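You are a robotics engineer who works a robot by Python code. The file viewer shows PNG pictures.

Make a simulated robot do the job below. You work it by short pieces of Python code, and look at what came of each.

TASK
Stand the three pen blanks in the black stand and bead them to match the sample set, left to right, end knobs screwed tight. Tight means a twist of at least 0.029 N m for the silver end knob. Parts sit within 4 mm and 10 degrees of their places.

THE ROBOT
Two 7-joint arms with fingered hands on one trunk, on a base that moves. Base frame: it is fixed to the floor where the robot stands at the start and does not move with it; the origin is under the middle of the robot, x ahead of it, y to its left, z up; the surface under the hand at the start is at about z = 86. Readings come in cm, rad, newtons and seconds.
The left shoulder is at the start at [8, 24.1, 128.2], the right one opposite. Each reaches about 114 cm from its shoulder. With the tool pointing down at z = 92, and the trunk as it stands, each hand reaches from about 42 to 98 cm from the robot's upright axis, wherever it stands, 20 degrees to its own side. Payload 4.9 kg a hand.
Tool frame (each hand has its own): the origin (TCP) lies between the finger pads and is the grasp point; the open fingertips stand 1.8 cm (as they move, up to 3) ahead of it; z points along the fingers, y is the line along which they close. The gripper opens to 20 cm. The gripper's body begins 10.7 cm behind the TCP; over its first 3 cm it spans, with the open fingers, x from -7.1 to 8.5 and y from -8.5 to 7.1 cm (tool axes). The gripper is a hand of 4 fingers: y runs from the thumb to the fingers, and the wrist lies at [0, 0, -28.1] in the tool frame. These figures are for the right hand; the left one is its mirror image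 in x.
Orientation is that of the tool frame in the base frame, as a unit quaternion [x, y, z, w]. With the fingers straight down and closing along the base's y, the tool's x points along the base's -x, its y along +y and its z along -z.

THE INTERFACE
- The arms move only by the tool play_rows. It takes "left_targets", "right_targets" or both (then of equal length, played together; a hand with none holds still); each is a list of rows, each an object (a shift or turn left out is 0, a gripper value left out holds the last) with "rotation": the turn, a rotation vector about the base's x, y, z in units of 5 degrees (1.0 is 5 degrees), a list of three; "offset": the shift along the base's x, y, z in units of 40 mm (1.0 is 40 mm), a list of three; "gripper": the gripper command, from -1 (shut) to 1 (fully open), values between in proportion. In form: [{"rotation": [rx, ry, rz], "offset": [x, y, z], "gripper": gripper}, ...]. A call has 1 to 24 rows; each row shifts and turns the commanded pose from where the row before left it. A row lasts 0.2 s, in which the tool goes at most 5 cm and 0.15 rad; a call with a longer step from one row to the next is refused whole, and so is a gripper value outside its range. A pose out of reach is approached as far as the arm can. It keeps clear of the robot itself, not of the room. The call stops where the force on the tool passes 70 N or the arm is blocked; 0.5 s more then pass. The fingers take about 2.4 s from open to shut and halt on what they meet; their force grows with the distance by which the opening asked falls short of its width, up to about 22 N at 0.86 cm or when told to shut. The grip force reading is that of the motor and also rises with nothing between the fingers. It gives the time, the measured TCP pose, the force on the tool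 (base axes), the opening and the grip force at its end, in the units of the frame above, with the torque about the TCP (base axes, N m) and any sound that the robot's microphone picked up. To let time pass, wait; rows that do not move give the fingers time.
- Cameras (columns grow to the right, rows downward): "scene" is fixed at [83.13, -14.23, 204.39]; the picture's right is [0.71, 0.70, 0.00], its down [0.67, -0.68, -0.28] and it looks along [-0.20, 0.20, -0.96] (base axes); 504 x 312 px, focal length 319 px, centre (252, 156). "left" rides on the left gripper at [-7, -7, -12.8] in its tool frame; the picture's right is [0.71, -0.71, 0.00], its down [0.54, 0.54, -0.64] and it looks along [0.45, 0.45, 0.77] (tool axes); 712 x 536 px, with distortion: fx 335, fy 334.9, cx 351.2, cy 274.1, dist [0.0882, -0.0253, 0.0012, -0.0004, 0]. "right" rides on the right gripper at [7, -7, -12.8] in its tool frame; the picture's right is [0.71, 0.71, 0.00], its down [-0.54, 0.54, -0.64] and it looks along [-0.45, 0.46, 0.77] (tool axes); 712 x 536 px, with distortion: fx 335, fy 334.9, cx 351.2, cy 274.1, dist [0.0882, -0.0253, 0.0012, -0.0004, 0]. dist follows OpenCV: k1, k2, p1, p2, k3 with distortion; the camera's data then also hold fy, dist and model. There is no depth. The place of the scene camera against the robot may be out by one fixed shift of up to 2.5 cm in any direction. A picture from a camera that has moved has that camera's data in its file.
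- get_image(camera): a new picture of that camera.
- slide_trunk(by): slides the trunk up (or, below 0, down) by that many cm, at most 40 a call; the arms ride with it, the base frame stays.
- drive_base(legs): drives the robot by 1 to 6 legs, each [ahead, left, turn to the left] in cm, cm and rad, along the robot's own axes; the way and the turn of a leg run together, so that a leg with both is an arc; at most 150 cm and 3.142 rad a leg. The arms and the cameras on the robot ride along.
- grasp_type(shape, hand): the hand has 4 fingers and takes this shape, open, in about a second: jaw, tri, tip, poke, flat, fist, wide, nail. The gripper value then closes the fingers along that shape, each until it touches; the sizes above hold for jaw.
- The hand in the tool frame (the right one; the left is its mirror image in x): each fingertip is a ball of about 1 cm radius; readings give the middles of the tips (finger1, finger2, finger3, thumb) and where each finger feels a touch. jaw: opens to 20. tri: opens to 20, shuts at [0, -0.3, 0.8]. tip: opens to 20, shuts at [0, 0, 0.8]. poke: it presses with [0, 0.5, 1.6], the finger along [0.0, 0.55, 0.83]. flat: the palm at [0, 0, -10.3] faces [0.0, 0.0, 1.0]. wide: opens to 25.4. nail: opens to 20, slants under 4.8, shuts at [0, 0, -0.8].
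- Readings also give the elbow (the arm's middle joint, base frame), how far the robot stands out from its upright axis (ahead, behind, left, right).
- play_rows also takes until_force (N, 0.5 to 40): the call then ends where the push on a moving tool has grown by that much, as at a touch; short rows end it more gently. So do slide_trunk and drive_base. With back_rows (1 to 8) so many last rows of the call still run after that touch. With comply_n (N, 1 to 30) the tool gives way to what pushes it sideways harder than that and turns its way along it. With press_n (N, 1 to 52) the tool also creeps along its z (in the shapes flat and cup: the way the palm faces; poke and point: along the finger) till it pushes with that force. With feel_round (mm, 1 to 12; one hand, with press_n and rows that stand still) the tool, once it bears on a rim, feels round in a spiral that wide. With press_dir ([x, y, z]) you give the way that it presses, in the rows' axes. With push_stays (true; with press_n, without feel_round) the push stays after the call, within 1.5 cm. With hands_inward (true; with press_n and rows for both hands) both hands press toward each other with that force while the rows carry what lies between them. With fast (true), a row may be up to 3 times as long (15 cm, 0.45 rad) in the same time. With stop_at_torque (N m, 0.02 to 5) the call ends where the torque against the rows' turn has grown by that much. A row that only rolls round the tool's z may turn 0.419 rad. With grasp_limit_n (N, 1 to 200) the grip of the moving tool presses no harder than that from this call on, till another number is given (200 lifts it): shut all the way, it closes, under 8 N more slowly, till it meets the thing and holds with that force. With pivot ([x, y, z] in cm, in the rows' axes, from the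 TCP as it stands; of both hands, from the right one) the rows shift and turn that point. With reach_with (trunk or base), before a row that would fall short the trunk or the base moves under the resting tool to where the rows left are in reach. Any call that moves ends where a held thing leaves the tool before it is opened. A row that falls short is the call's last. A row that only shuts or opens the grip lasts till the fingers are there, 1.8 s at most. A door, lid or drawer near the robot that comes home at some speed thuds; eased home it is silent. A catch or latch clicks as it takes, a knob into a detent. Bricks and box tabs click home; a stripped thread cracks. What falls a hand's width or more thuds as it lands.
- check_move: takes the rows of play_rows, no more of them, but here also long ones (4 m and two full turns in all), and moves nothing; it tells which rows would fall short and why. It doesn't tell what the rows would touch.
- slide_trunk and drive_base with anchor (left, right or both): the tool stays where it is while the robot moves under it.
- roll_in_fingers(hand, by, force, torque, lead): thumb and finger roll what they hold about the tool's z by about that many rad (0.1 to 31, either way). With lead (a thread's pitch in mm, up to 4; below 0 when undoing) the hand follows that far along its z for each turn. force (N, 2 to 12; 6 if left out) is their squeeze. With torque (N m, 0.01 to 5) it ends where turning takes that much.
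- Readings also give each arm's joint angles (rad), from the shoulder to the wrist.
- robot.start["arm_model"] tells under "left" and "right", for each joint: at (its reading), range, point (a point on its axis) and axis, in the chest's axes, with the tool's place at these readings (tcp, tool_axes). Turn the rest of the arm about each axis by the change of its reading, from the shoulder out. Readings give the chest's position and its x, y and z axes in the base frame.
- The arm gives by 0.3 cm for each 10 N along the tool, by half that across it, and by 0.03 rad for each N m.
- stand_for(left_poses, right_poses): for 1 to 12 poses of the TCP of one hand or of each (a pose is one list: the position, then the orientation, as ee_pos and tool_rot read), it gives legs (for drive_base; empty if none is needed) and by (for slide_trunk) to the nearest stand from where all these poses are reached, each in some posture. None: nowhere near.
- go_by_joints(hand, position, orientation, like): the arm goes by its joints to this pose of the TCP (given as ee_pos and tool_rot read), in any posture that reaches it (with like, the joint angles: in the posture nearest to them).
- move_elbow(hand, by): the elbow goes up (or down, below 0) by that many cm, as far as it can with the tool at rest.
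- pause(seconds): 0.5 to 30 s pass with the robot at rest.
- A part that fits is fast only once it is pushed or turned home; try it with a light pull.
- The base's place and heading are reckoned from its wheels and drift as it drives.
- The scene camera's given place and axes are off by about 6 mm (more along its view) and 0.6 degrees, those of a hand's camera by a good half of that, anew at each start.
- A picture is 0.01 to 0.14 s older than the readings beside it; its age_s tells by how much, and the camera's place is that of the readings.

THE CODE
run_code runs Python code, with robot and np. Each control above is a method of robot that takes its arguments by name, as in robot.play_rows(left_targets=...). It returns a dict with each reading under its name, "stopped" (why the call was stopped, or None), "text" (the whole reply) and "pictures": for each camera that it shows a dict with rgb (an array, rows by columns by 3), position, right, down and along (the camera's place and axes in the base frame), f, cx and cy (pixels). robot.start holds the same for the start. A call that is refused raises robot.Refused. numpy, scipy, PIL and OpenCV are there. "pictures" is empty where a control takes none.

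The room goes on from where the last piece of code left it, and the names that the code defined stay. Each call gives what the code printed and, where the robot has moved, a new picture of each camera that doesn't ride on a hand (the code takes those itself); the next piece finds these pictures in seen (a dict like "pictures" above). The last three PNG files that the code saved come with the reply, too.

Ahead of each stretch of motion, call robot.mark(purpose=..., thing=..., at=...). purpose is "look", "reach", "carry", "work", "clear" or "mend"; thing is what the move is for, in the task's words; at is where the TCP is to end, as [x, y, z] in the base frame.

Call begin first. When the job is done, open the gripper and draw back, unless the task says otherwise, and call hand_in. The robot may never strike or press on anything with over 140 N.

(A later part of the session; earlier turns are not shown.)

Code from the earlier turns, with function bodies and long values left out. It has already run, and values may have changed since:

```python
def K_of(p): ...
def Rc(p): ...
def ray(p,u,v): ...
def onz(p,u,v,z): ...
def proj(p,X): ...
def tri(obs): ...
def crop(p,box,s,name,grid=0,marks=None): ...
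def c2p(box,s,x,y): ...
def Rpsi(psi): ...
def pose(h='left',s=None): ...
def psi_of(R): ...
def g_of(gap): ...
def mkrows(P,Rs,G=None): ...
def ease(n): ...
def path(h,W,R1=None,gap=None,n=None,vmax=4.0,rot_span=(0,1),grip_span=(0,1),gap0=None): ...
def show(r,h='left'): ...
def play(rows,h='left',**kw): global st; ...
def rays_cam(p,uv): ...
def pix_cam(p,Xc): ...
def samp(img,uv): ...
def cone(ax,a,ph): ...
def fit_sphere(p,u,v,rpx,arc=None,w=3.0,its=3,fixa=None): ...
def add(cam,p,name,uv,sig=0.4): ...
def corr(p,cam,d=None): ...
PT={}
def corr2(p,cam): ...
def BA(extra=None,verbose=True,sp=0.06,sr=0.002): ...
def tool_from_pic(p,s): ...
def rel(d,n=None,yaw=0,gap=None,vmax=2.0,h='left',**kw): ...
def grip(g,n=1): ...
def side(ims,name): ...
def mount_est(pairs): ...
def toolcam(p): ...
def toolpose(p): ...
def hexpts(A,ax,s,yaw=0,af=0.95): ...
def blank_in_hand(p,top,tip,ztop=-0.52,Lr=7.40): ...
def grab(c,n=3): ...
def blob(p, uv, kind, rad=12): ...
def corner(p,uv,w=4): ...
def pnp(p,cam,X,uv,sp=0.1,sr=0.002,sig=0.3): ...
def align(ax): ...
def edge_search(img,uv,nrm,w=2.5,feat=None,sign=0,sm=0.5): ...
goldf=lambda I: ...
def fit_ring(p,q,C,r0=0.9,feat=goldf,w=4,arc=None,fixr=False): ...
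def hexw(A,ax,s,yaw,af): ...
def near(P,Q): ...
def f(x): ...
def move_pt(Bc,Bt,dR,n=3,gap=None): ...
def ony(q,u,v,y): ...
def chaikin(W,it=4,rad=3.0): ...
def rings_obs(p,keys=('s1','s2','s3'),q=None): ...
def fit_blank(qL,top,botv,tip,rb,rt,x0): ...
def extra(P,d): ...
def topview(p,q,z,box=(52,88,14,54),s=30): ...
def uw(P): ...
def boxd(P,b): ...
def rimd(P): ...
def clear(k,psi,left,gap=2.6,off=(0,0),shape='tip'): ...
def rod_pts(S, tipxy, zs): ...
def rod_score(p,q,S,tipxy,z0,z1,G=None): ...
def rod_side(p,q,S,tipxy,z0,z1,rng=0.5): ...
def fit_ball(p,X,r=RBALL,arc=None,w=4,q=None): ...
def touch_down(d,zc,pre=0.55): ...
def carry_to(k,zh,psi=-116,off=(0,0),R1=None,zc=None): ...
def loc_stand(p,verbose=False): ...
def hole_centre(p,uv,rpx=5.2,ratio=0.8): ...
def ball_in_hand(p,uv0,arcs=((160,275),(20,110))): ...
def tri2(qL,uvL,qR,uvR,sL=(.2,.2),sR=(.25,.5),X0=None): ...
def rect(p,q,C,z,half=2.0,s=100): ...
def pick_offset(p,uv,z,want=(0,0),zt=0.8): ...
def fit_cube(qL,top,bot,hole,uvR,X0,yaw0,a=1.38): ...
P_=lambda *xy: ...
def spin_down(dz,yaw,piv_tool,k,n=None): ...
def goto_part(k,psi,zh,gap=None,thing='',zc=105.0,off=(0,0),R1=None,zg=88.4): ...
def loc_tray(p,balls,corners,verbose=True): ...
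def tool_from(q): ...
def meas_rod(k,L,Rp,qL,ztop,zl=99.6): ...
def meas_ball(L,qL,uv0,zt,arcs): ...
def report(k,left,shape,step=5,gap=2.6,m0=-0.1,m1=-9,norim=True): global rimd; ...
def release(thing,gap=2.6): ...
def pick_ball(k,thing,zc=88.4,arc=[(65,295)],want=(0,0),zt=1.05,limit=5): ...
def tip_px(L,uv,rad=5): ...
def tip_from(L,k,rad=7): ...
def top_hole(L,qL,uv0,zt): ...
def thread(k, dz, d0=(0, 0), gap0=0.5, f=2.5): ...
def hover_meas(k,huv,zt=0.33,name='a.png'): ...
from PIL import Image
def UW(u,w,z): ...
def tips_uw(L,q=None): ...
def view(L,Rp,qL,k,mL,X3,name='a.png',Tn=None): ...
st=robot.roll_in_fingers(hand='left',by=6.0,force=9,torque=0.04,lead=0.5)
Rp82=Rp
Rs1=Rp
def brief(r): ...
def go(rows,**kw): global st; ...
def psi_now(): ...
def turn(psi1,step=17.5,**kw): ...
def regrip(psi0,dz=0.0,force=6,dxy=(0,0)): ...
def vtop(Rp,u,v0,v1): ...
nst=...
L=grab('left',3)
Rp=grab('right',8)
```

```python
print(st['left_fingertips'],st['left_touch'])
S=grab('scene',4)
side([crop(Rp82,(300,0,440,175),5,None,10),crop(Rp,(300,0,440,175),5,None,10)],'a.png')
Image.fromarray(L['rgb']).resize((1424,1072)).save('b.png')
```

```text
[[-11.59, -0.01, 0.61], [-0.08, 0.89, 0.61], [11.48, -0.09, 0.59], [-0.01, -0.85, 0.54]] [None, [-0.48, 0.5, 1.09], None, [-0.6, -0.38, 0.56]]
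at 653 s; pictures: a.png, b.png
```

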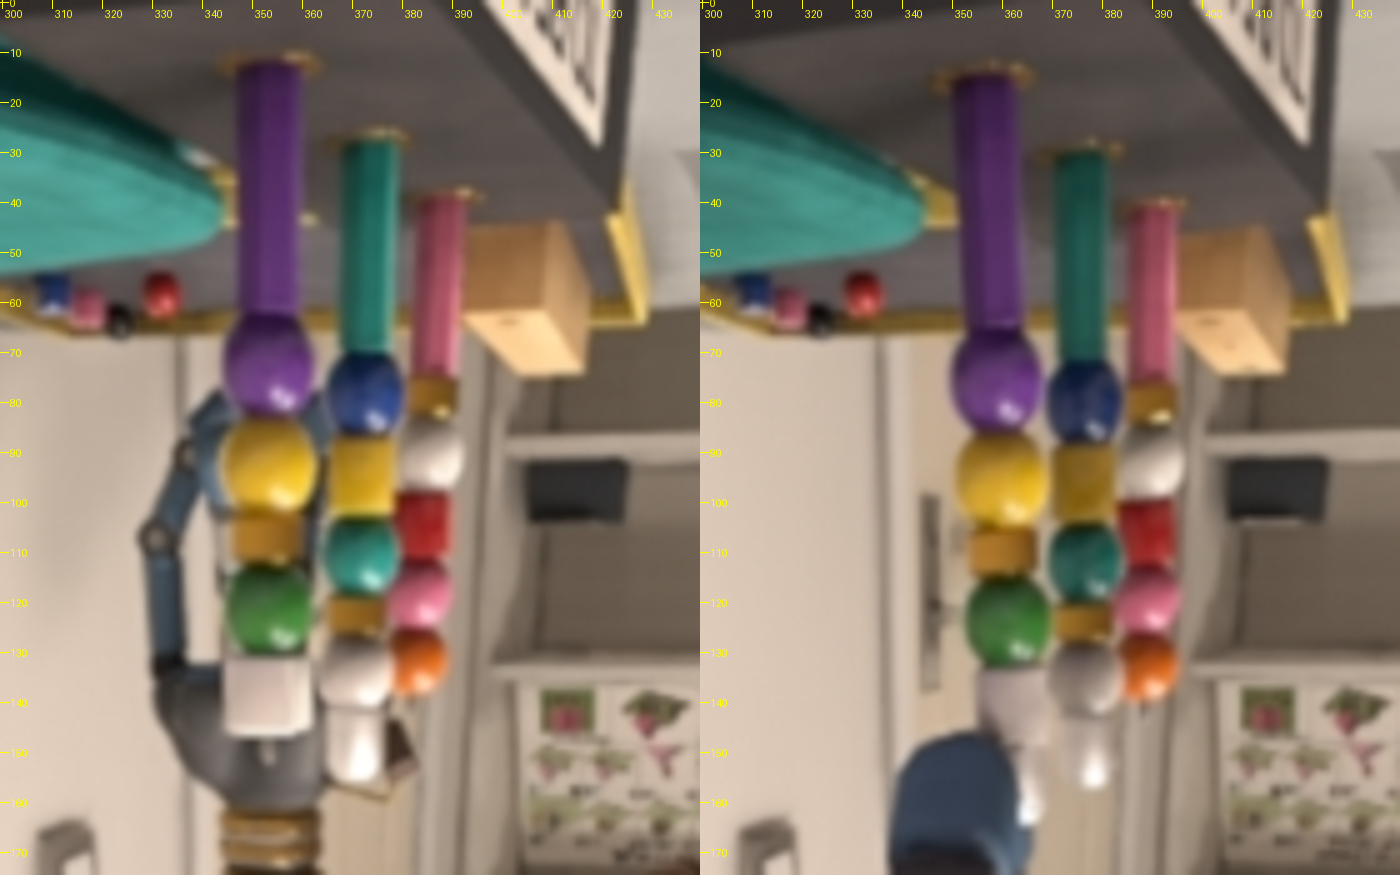

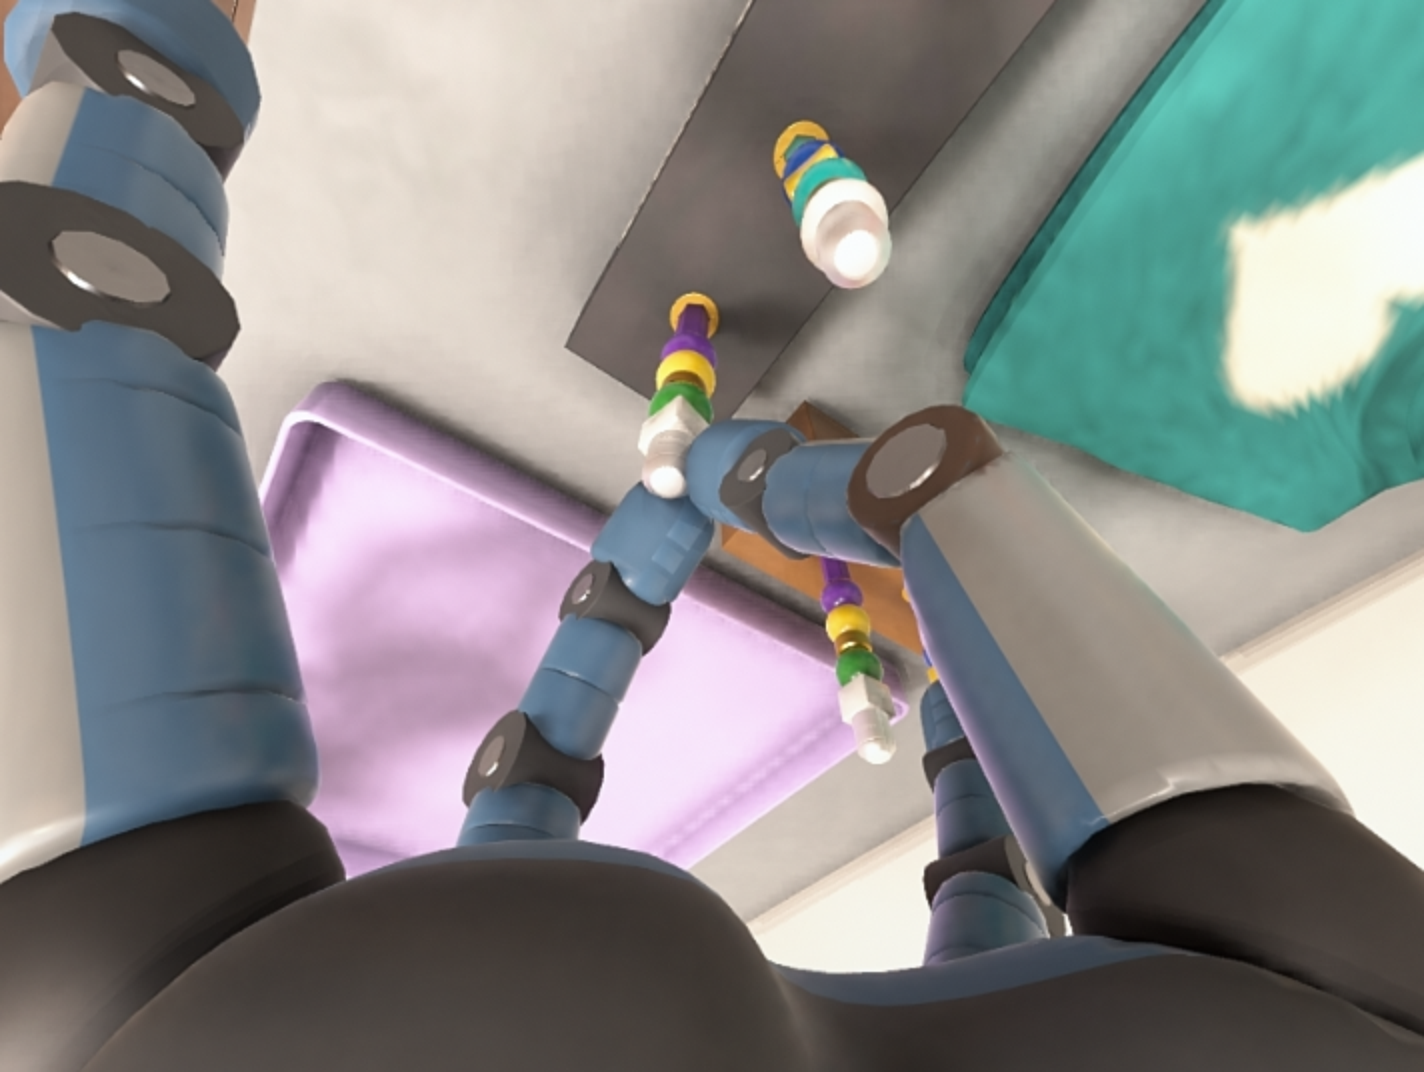

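```python
p,R=pose(); robot.mark(purpose='mend',thing='black stand',at=[float(p[0]+1.25),float(p[1]),float(p[2]-0.1)])
go([{'offset':[dx/4,0,-0.015/4]} for dx in (0.2,0.25,0.25,0.2,0.15,0.12,0.08)])
L=grab('left',3); Rp=grab('right',6)
side([crop(Rp82,(300,0,440,175),4,None,10),crop(Rp,(300,0,440,175),4,None,10),crop(L,(300,160,390,280),6,None,10)],'a.png')
```

```text
t=655.2 p [ 65.93 -15.66 102.39] psi -176.6 F [0.1, 0.1, -0.6] Tz 0.01 gap 0.01 gf 4.9 touch []
at 655 s; pictures: scene, a.png
```

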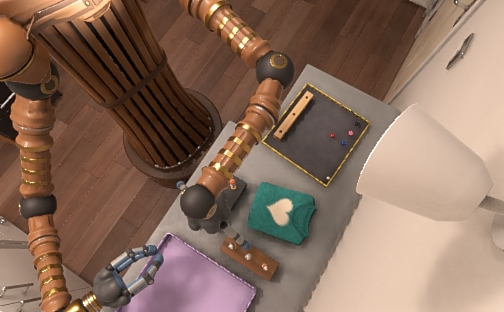

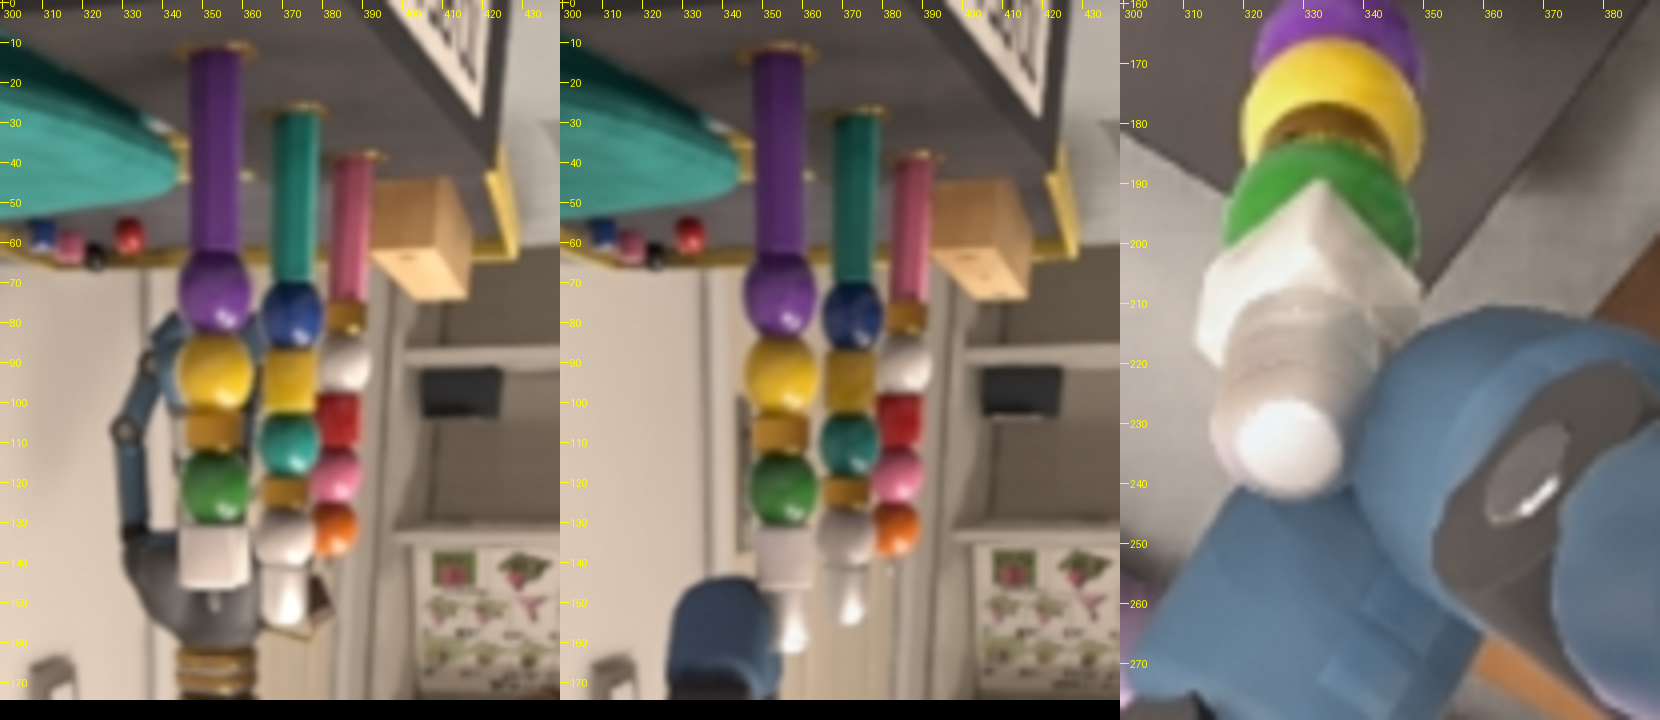

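```python
qL=loc_stand(L,True); K=onz(qL,327.8,231.5,101.6); Pt,Rt=toolpose(L); K0=onz(corr(L,'left'),327.8,231.5,101.6); C=Pt+Rt.apply([0,0,0.8]); print(K,K0,C)
d=np.array([K0[0]+0.3-C[0],K0[1]-C[1]]); print(d)
robot.mark(purpose='mend',thing='silver end knob',at=[float(K0[0]+0.3),float(K0[1]),102.35])
a=-95-psi_now(); rows=[{'gripper':float(g_of(2.4))}]+[{'offset':[d[0]/8,d[1]/8,0],'rotation':[0,0,8/5]}]*2
n=3; rows+=[{'rotation':[0,0,(a-16)/n/5]}]*n
go(rows)
L=grab('left',3); Rp=grab('right',6); tc=toolcam(L)
side([crop(L,(315,180,390,280),8,None,10,marks=proj(tc,np.array([[0,y,0.8] for y in(-.6,0,.6)]))),crop(Rp,(330,120,380,175),15,None,5)],'a.png')
```

```text
loc 3 shift [-0.013 -0.028 -0.047] rms 0.5
[ 64.35  -15.907 101.6  ] [ 64.376 -15.904 101.6  ] [ 65.81  -15.756 101.633]
[-1.134 -0.148]
t=657.4 p [ 64.71 -15.9  102.48] psi -94.6 F [0.7, -0.7, 0.0] Tz 0.0 gap 2.5 gf 0.0 touch []
at 657 s; pictures: scene, a.png
```

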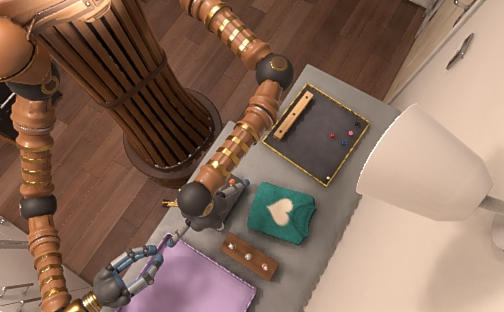

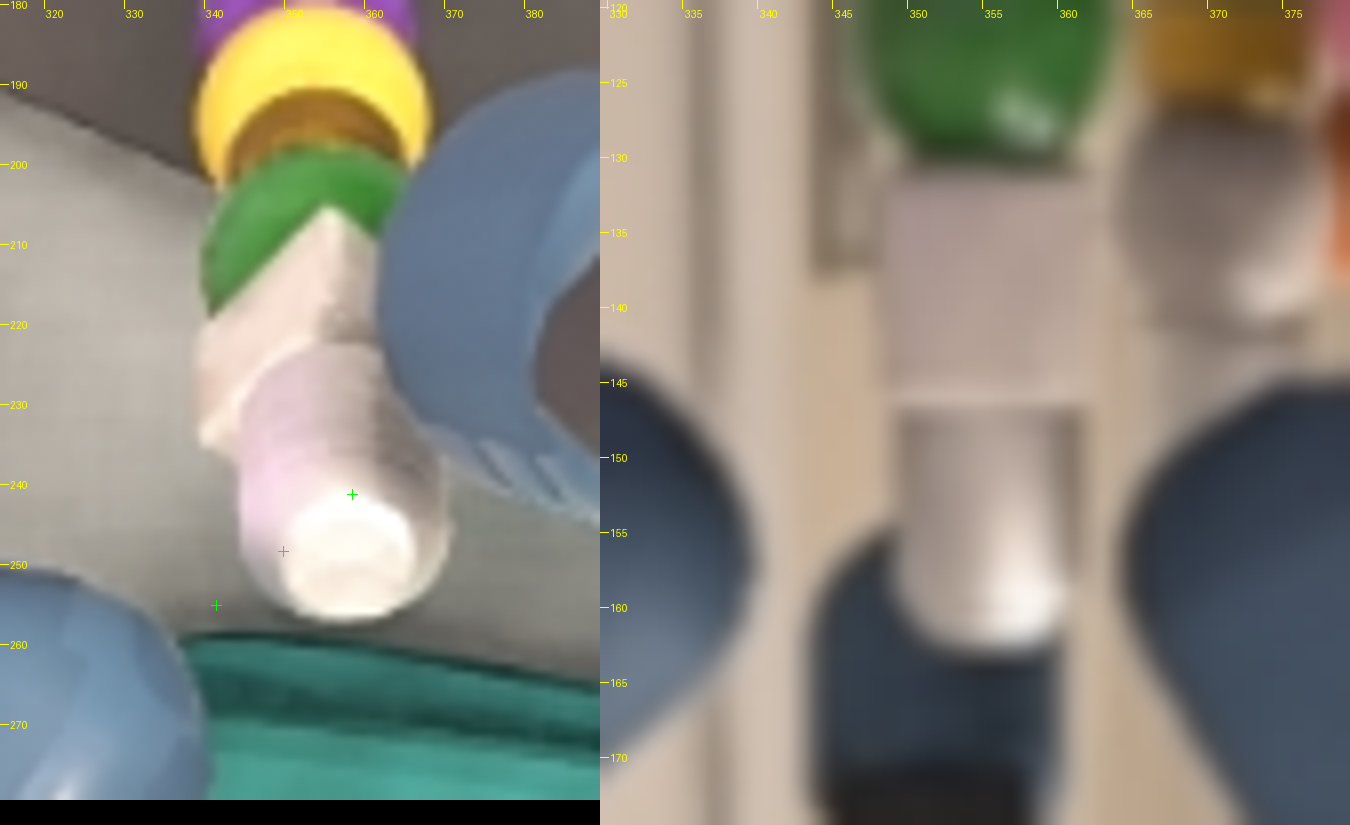

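```python
kt=onz(tc,357.3,246.5,0.85); print(kt); R=pose()[1]; d=R.apply([kt[0],kt[1]*0.3,0])
go([{'offset':[d[0]/4,d[1]/4,-0.13/4]},{'gripper':-1}],grasp_limit_n=7)
go([{'gripper':-1}],grasp_limit_n=18); print(st['left_touch'])
L=grab('left',3); ims=[crop(L,(315,180,390,280),7,None,10,marks=proj(tc,np.array([[0,y,0.8] for y in(-.6,0,.6)])))]
tx=np.mean([st['left_touch'][i][0] for i in(1,3)]); print('lateral',tx)
if abs(tx)<0.15:
    p,R=pose(); robot.mark(purpose='work',thing='silver end knob',at=[*map(float,p)])
    turn(psi_now()-36,step=3.0,stop_at_torque=0.04); print(st['left_touch'])
    L=grab('left',3); ims.append(crop(L,(315,180,390,280),7,None,10,marks=proj(tc,np.array([[0,y,0.8] for y in(-.6,0,.6)]))))
side(ims,'a.png')
```

```text
[ 0.204 -0.316  0.85 ]
t=659.1 p [ 64.73 -15.44 102.31] psi -95.1 F [-0.1, -1.0, 0.6] Tz 0.01 gap 0.93 gf 7.5 touch [1, 3]  
t=659.8 p [ 64.73 -15.45 102.32] psi -95.1 F [-0.5, -0.3, -0.3] Tz 0.01 gap 0.94 gf 17.6 touch [1, 3]  
[None, [-0.09, 0.67, 0.63], None, [-0.13, -0.58, 0.7]]
lateral -0.11
t=661.8 p [ 64.66 -15.51 102.47] psi -114.8 F [0.5, 2.3, 0.1] Tz 0.01 gap 0.26 gf 17.9 touch [] stopped in row 8 (left hand): the held thing left the tool; the commanded pose is now the measured one 
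Traceback (most recent call last):
  File "code144", line 8, in <module>
    turn(psi_now()-36,step=3.0,stop_at_torque=0.04); print(st['left_touch'])
                                                           ~~^^^^^^^^^^^^^^
KeyError: 'left_touch'
at 662 s; pictures: scene
```

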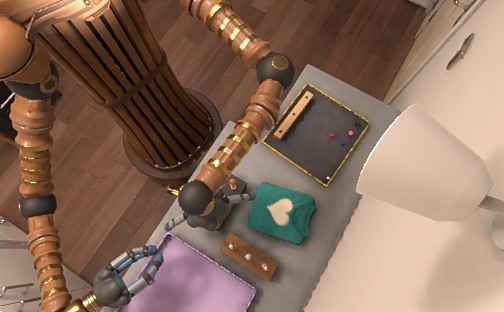

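```python
print(st['text'])
L=grab('left',3); Rp=grab('right',6)
side([crop(Rp82,(300,0,440,175),4,None,10),crop(Rp,(300,0,440,175),4,None,10),crop(L,(300,160,390,280),6,None,10)],'a.png')
Image.fromarray(L['rgb']).resize((1424,1072)).save('b.png')
```

```text
t: 661.8
left_ee_pos: [64.66, -15.51, 102.47]
left_tool_rot: [0.843, 0.539, -0.002, -0.001]
left_contact_force: [0.5, 2.3, 0.1]
left_ft_torque: [-0.02, 0.0, 0.01]
left_finger_gap: 0.26
left_grasp_force: 17.9
left_shape: tip
left_fingertips: [[-13.65, -0.05, -0.57], [0.56, 0.09, 0.28], [13.77, 0.01, -0.67], [0.04, -0.94, 0.69]]
left_joint angles: [0.096, 1.475, -1.426, 1.499, 1.463, -1.707, 0.955]
left_elbow: [52.41, 24.38, 125.39]
right_ee_pos: [62.43, -36.69, 103.98]
right_tool_rot: [-0.27, 0.743, 0.554, 0.26]
right_contact_force: [0.3, 0.2, 0.1]
right_ft_torque: [-0.03, 0.02, -0.04]
right_finger_gap: 1.92
right_grasp_force: 0.0
right_shape: jaw
right_fingertips: [[1.93, -0.02, 0.74], [0.07, 1.97, 0.72], [-2.07, 0.06, 0.7], [0.0, -1.92, 0.82]]
right_joint angles: [1.269, 0.773, -0.972, 1.55, 2.032, -1.733, -2.002]
right_elbow: [20.95, -54.45, 98.96]
left joints allow a turn about the tool's z of: [3.84, -2.094]
trunk travel left (down, up): [-31.1, 52.9]
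robot x, y, heading: [0.02, -0.02, 0.003]
stands out: [71.9, 30.0, 32.3, 69.3]
chest position: [0.65, -0.35, 129.24]
chest axes: [[1.0, -0.0001, -0.0046], [0.0001, 1.0, 0.0022], [0.0046, -0.0022, 1.0]]
stopped in row 8 (left hand): the held thing left the tool; the commanded pose is now the measured one
at 662 s; pictures: a.png, b.png
```

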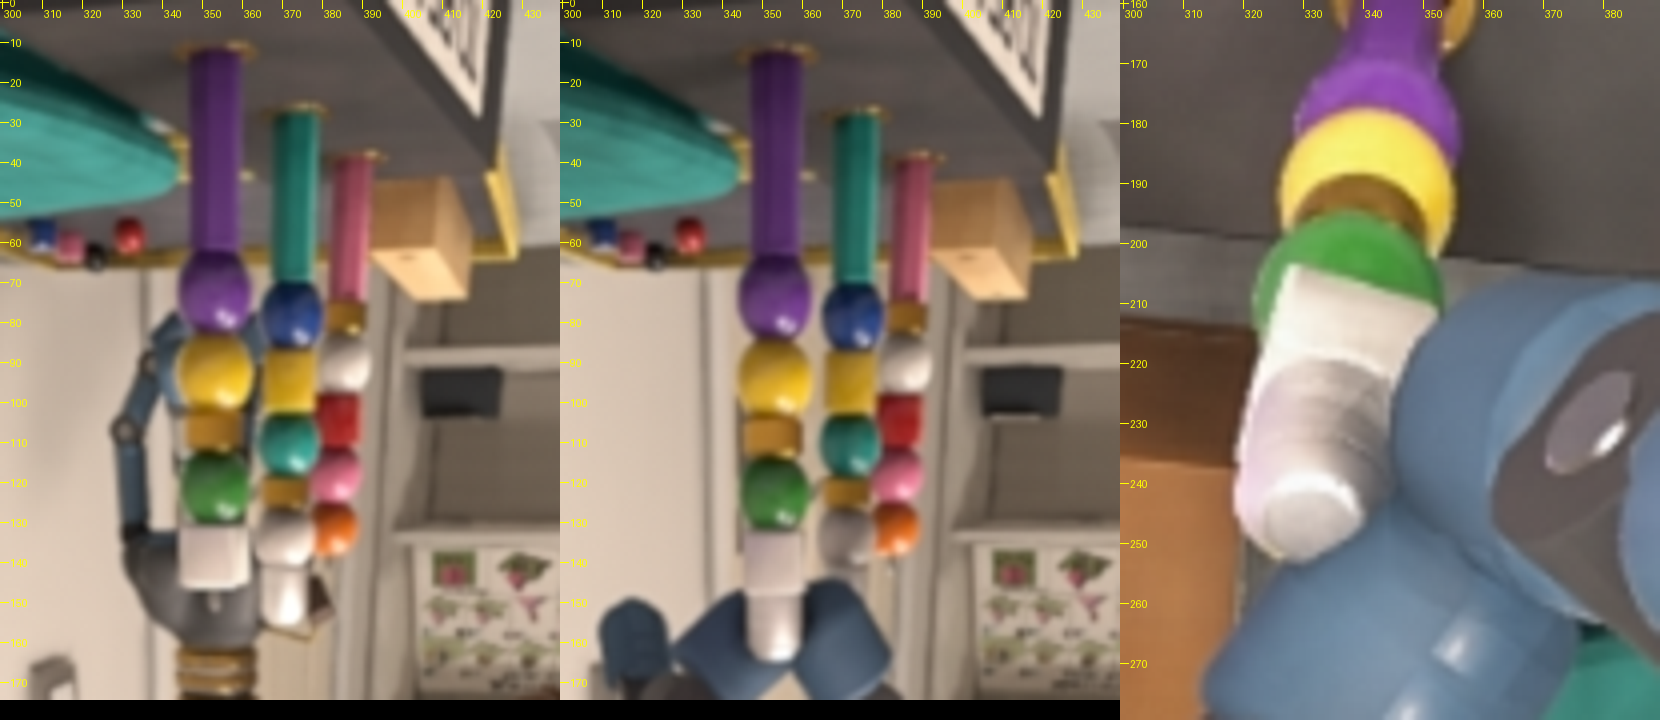

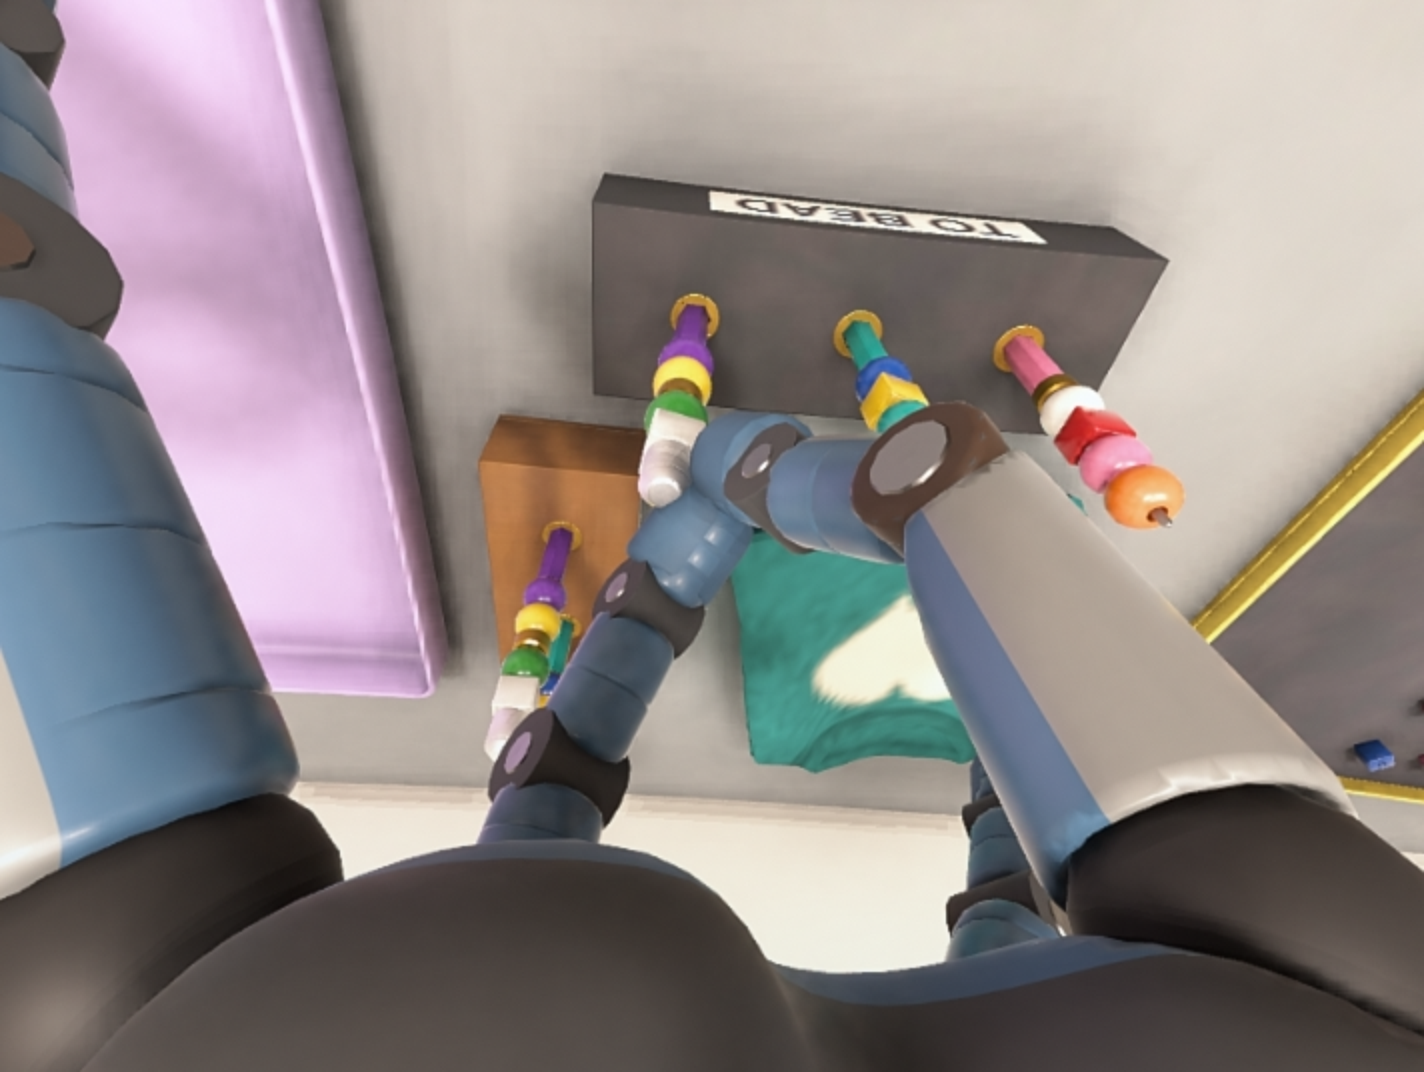

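```python
p,R=pose(); robot.mark(purpose='mend',thing='silver end knob',at=[64.62,-15.8,102.3])
go([{'gripper':float(g_of(2.8))}]+rel([0,-0.3,3.4],n=3),grasp_limit_n=8)
st=robot.grasp_type(shape='jaw',hand='left'); brief(st)
go([{'gripper':float(g_of(3.0))}]); print(st['left_fingertips'])
L=grab('left',3); Rp=grab('right',6); tc=toolcam(L); qL=loc_stand(L,True)
side([crop(L,(300,140,400,290),6,None,10),crop(Rp,(320,110,390,200),10,None,5)],'a.png')
```

```text
t=663.7 p [ 64.78 -15.71 105.72] psi -114.8 F [-0.2, -0.2, 0.1] Tz -0.02 gap 2.93 gf 0.1 touch []  
t=664.6 p [ 64.77 -15.72 105.69] psi -114.8 F [-0.4, 0.0, -0.3] Tz -0.01 gap 19.05 gf 0.1 touch []  
t=667.9 p [ 64.78 -15.72 105.69] psi -114.8 F [-0.3, -0.4, 0.4] Tz 0.0 gap 2.93 gf 0.1 touch []  
[[-1.93, 0.0, 0.59], [0.0, 2.01, 0.54], [1.93, -0.04, 0.6], [-0.02, -2.16, 0.75]]
loc 6 shift [ 0.014 -0.043  0.002] rms 0.91
at 668 s; pictures: scene, a.png
```

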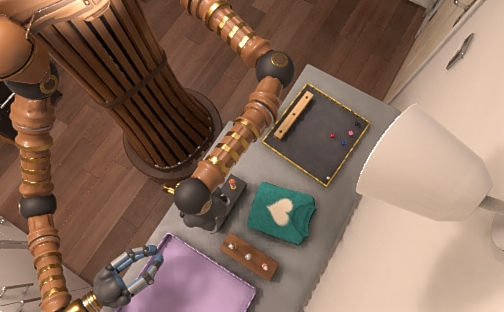

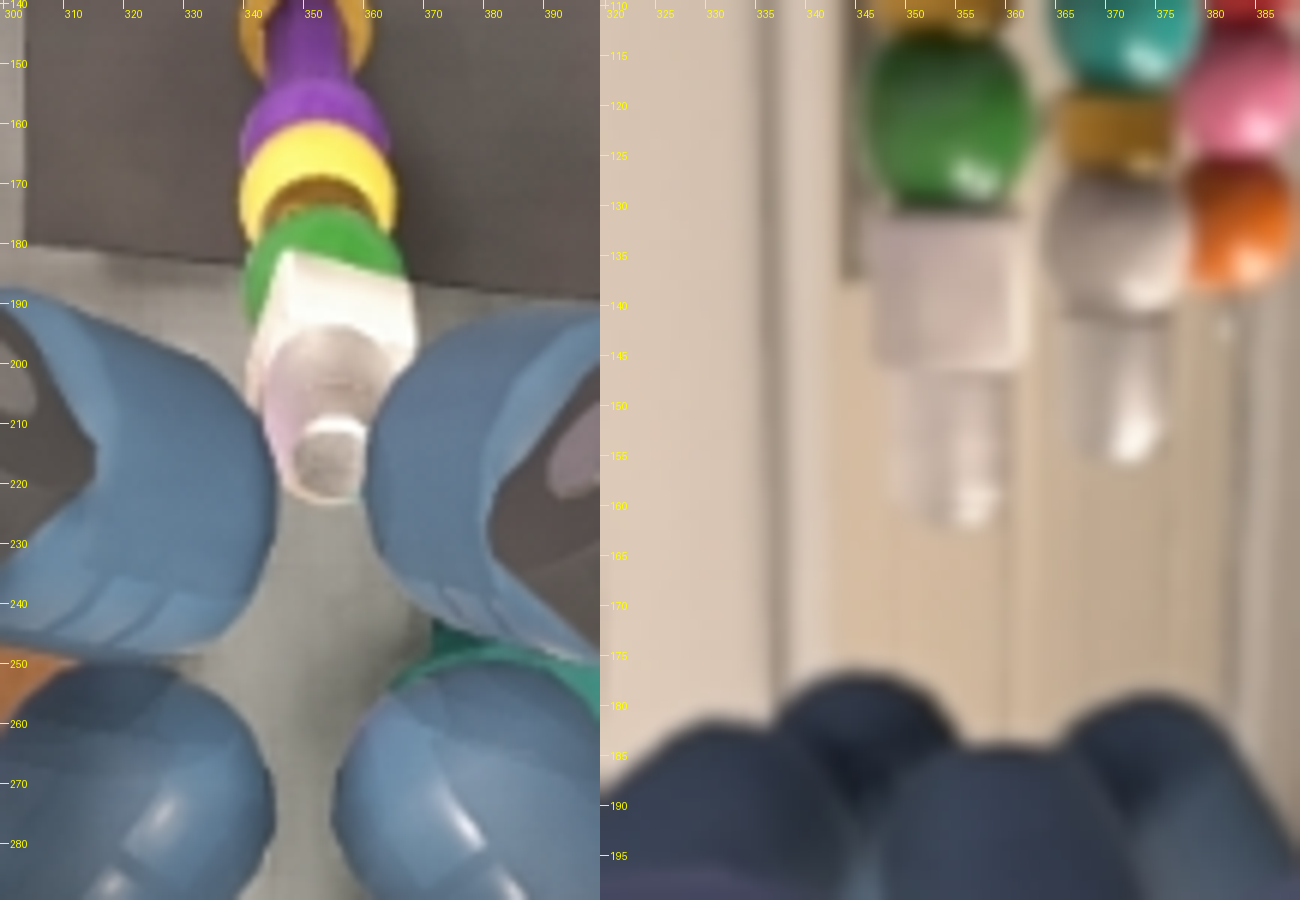

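```python
K0,d=pick_offset(L,(354.0,212.3),101.6,zt=0.75); print(K0,d)
go(rel([d[0],d[1],-1.4],n=2)+[{'offset':[0,0,-0.4/4]}]*5,until_force=3)
L=grab('left',3); ims=[crop(L,(315,190,390,290),7,None,10,marks=proj(tc,np.array([[0,0,0.8]])))]
if st['stopped'] is None:
    go([{'gripper':-1}],grasp_limit_n=7); print(st.get('left_touch'),st['left_fingertips'])
    L=grab('left',3); ims.append(crop(L,(315,190,390,290),7,None,10))
Rp=grab('right',6); ims.append(crop(Rp,(325,110,385,180),10,None,5)); side(ims,'a.png')
```

```text
[ 64.424 -15.601 101.6  ] [-0.22   0.178 -3.386]
t=669.9 p [ 64.47 -15.66 102.32] psi -114.8 F [0.3, -0.6, -0.1] Tz 0.0 gap 2.93 gf 0.1 touch []  
t=671.2 p [ 64.47 -15.67 102.35] psi -114.8 F [-0.8, 1.2, 0.0] Tz -0.01 gap 0.42 gf 7.2 touch [0, 1, 2, 3]  
[[-0.48, 0.14, 0.76], [0.09, 0.89, 0.84], [0.67, 0.09, 0.85], [-0.13, -0.34, 0.94]] [[-1.21, 0.06, 0.82], [0.01, 1.65, 0.86], [1.47, 0.03, 0.83], [-0.01, -1.04, 0.84]]
at 671 s; pictures: scene, a.png
```

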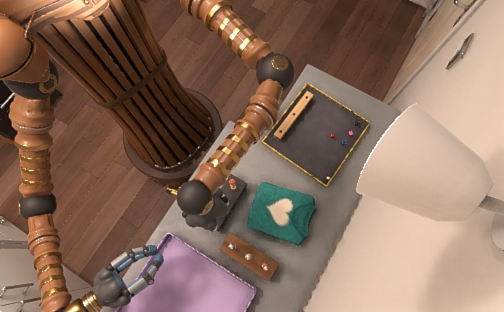

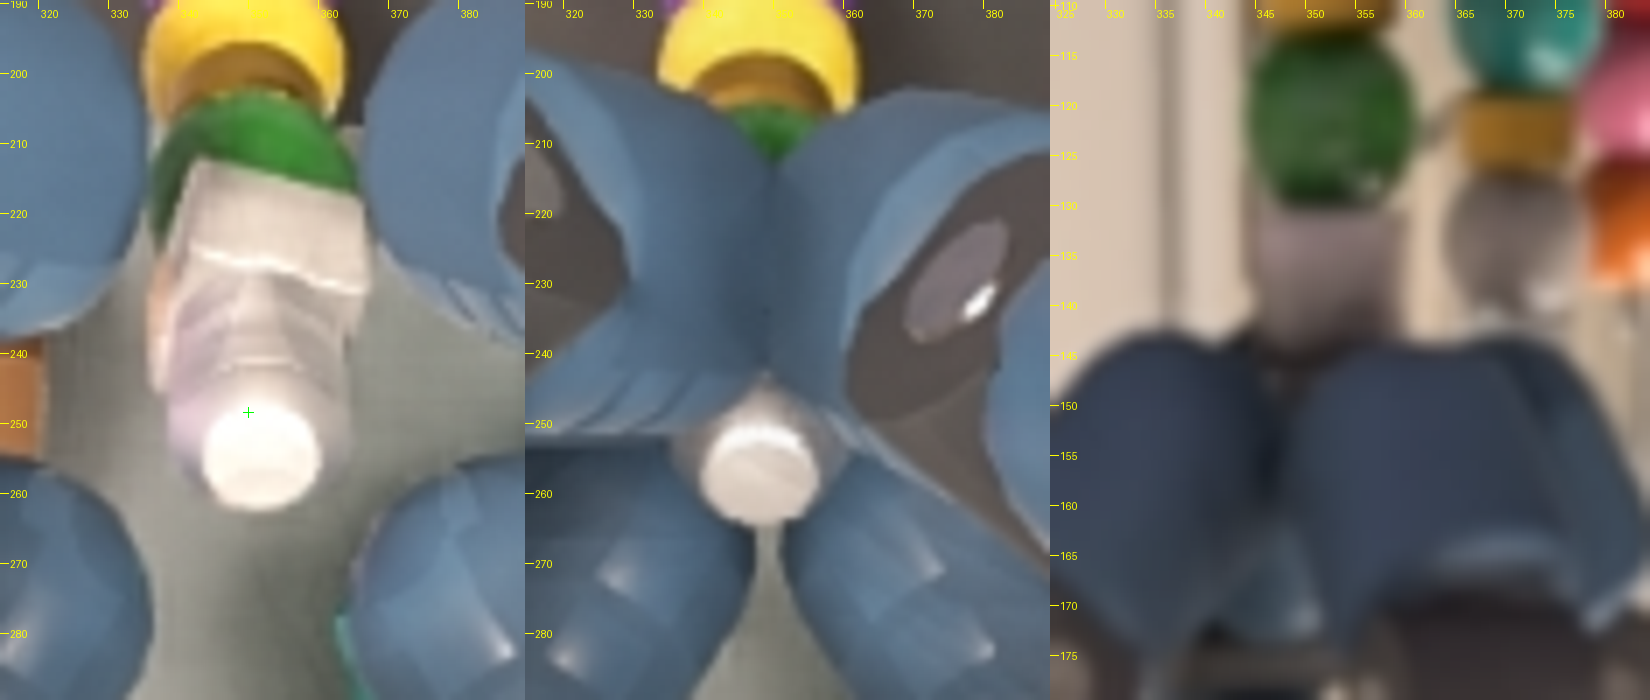

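```python
go([{'gripper':-1}],grasp_limit_n=14); print(st.get('left_touch'),st['left_fingertips'])
def knob_pivot():
    T=np.array([t for t in st['left_touch'] if t is not None]); c=np.array([(T[0,0]+T[2,0])/2,(T[1,1]+T[3,1])/2,0.8]); return pose()[1].apply(c).tolist()
p,R=pose(); robot.mark(purpose='work',thing='silver end knob',at=[*map(float,p)])
turn(psi_now()-60,step=3.0,stop_at_torque=0.04,pivot=knob_pivot()); print(st.get('left_touch'),st['left_fingertips']); print(st['text'].split('\n')[-2:])
L=grab('left',3); Rp=grab('right',6)
side([crop(L,(315,190,390,290),7,None,10),crop(Rp,(300,0,440,175),4,None,10)],'a.png')
```

```text
t=672.0 p [ 64.46 -15.67 102.33] psi -114.8 F [0.3, -0.6, 0.3] Tz -0.02 gap 0.54 gf 14.5 touch [0, 1, 2, 3]  
[[-0.59, 0.08, 0.81], [-0.06, 0.86, 0.88], [0.67, 0.07, 0.65], [-0.11, -0.33, 0.78]] [[-1.21, 0.06, 0.82], [-0.01, 1.62, 0.75], [1.4, -0.02, 0.76], [0.07, -0.88, 0.77]]
t=674.6 p [ 64.57 -15.48 102.42] psi -142.3 F [-0.9, -0.1, -0.2] Tz 0.02 gap 0.48 gf 13.7 touch [0, 1, 2, 3] stopped in row 10 (left hand): the torque grew by the amount asked; the commanded pose is now the measured one 
[[-0.47, 0.04, 0.76], [0.05, 0.79, 0.76], [0.66, 0.05, 0.72], [-0.01, -0.3, 0.79]] [[-1.21, 0.06, 0.82], [-0.01, 1.62, 0.75], [1.38, 0.16, 0.82], [0.07, -0.88, 0.77]]
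['chest axes: [[1.0, 0.0, -0.0046], [0.0, 1.0, 0.0025], [0.0046, -0.0025, 1.0]]', 'stopped in row 10 (left hand): the torque grew by the amount asked; the commanded pose is now the measured one']
at 675 s; pictures: scene, a.png
```

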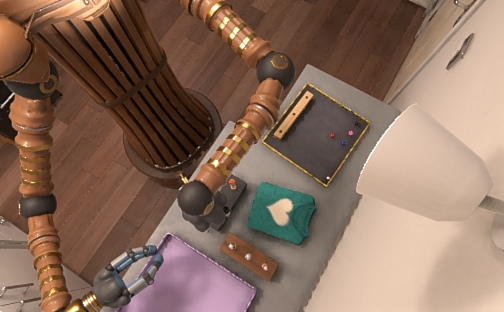

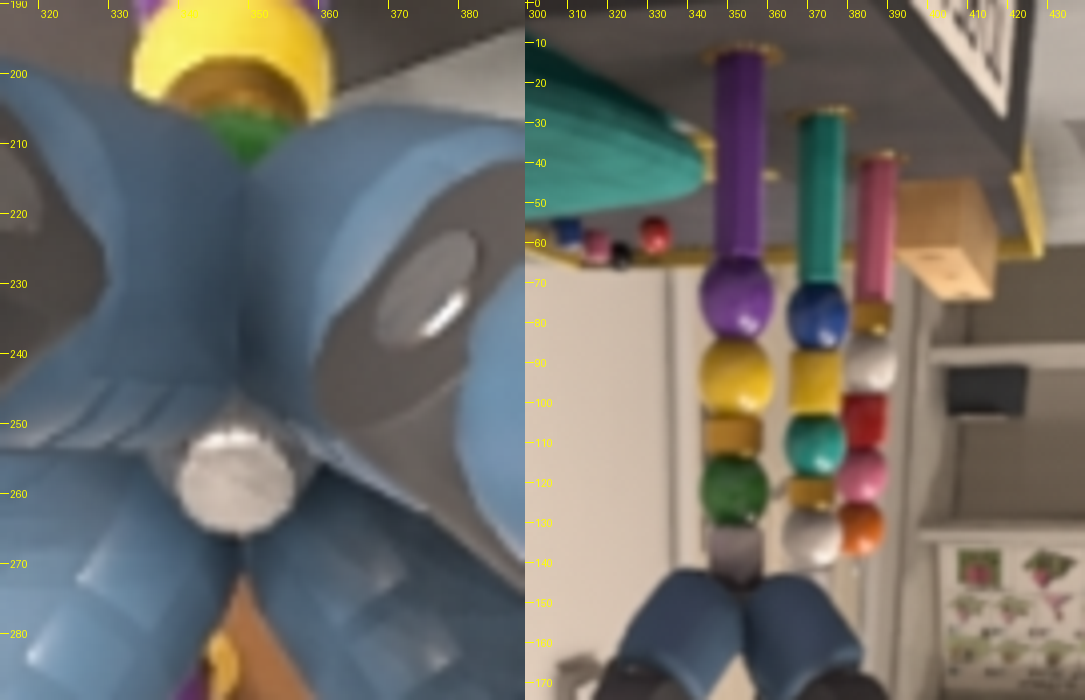

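```python
Tz=[robot.pause(seconds=0.5)['left_ft_torque'][2] for i in range(8)]; print(Tz,np.mean(Tz))
p,R=pose(); robot.mark(purpose='clear',thing='silver end knob',at=[float(p[0]),float(p[1]),106.0])
go([{'gripper':float(g_of(3.0))}]); print(st['left_fingertips'])
L=grab('left',3); Rp=grab('right',6); Ls1e=L
side([crop(L,(315,170,390,290),6,None,10),crop(Rp,(300,0,440,175),4,None,10)],'a.png')
```

```text
[0.05, 0.05, 0.04, 0.03, 0.01, 0.0, -0.03, 0.01] 0.02
t=680.0 p [ 64.58 -15.46 102.43] psi -142.4 F [0.0, -1.4, -0.7] Tz -0.02 gap 3.13 gf 0.0 touch []  
[[-2.41, 0.03, 0.8], [-0.04, 2.48, 0.79], [2.43, -0.01, 0.78], [-0.02, -2.52, 0.84]]
at 680 s; pictures: scene, a.png
```

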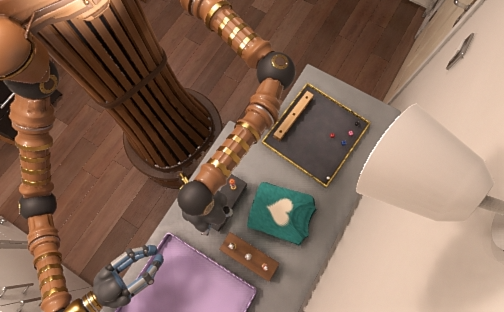

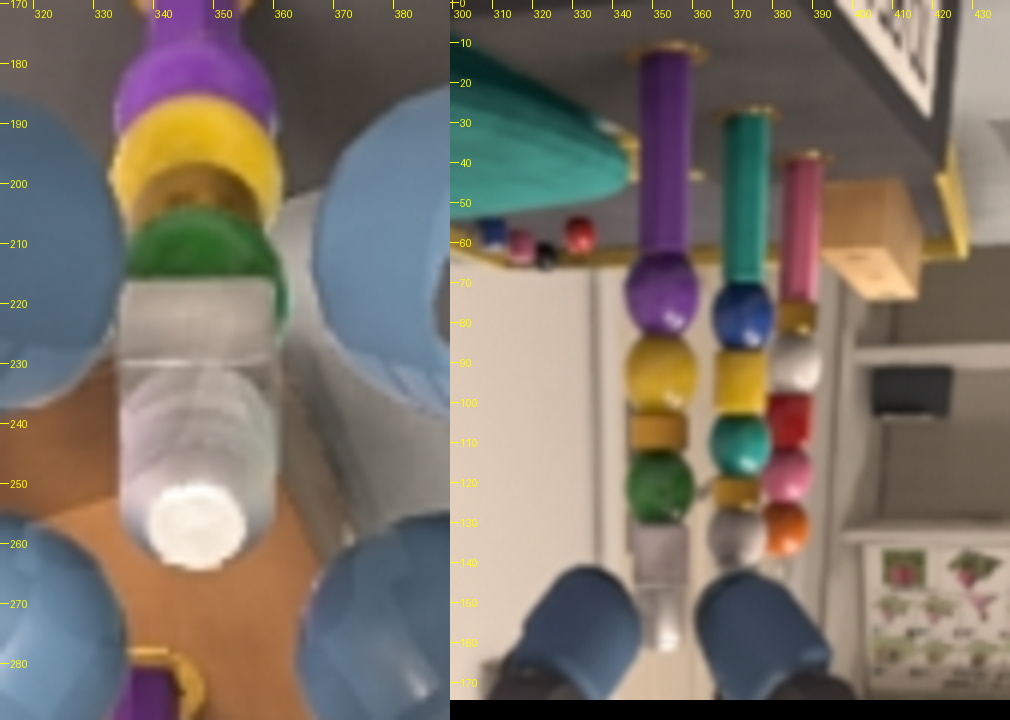

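```python
p,R=pose()
robot.mark(purpose='reach',thing='silver end knob',at=[83.7,23.7,87.7])
play(path('left',[[p[0],p[1],105.0],[p[0]+1.0,p[1]+2.5,107.0],[p[0]+3,p[1]+7,107.2]],-125,vmax=3.5,rot_span=(0.4,1)))
st=robot.grasp_type(shape='nail',hand='left'); show(st)
goto_part('knobC',-60,91.0,gap=2.4,thing='silver end knob',zg=87.7,zc=106)
L=grab('left',4); L83=L; q=corr(L,'left')
Image.fromarray(L['rgb']).resize((1424,1072)).save('b.png')
M3=[UW(29.1,w,87.56) for w in np.arange(0,10,2.)]+[UW(u,0,87.56) for u in np.arange(21.1,29,2.)]+[np.r_[PT['knobC'][:2],z] for z in (86.6,87.65)]
crop(L,(280,160,420,300),8,'a.png',10,marks=proj(q,np.array(M3))); print(st['left_fingertips'])
```

```text
t=681.3 left pos [ 67.64  -8.55 107.22] psi -125.13 z [ 0.007 -0.001 -1.   ] F [0.4, 0.6, 0.3] T [0.01, -0.02, -0.01] gap 3.13 gf 0.2 stopped=None
    ["left joints allow a turn about the tool's z of: [3.665, -2.269]"]
t=682.2 left pos [ 67.63  -8.53 107.22] psi -125.23 z [ 0.008  0.002 -1.   ] F [0.2, 0.0, 0.1] T [0.01, 0.01, -0.03] gap 19.04 gf 0.1 stopped=None
17
t=686.0 left pos [83.84 23.81 91.07] psi -59.59 z [-0.001 -0.006 -1.   ] F [-0.4, 0.2, -0.2] T [0.02, 0.02, 0.03] gap 2.3 gf 0.0 stopped=None
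    ["left joints allow a turn about the tool's z of: [4.014, -1.92]"]
[[-14.41, 0.03, -1.12], [-0.02, 2.16, -0.8], [14.48, 0.04, -1.15], [0.06, -2.18, -0.81]]
at 686 s; pictures: scene, b.png, a.png
```

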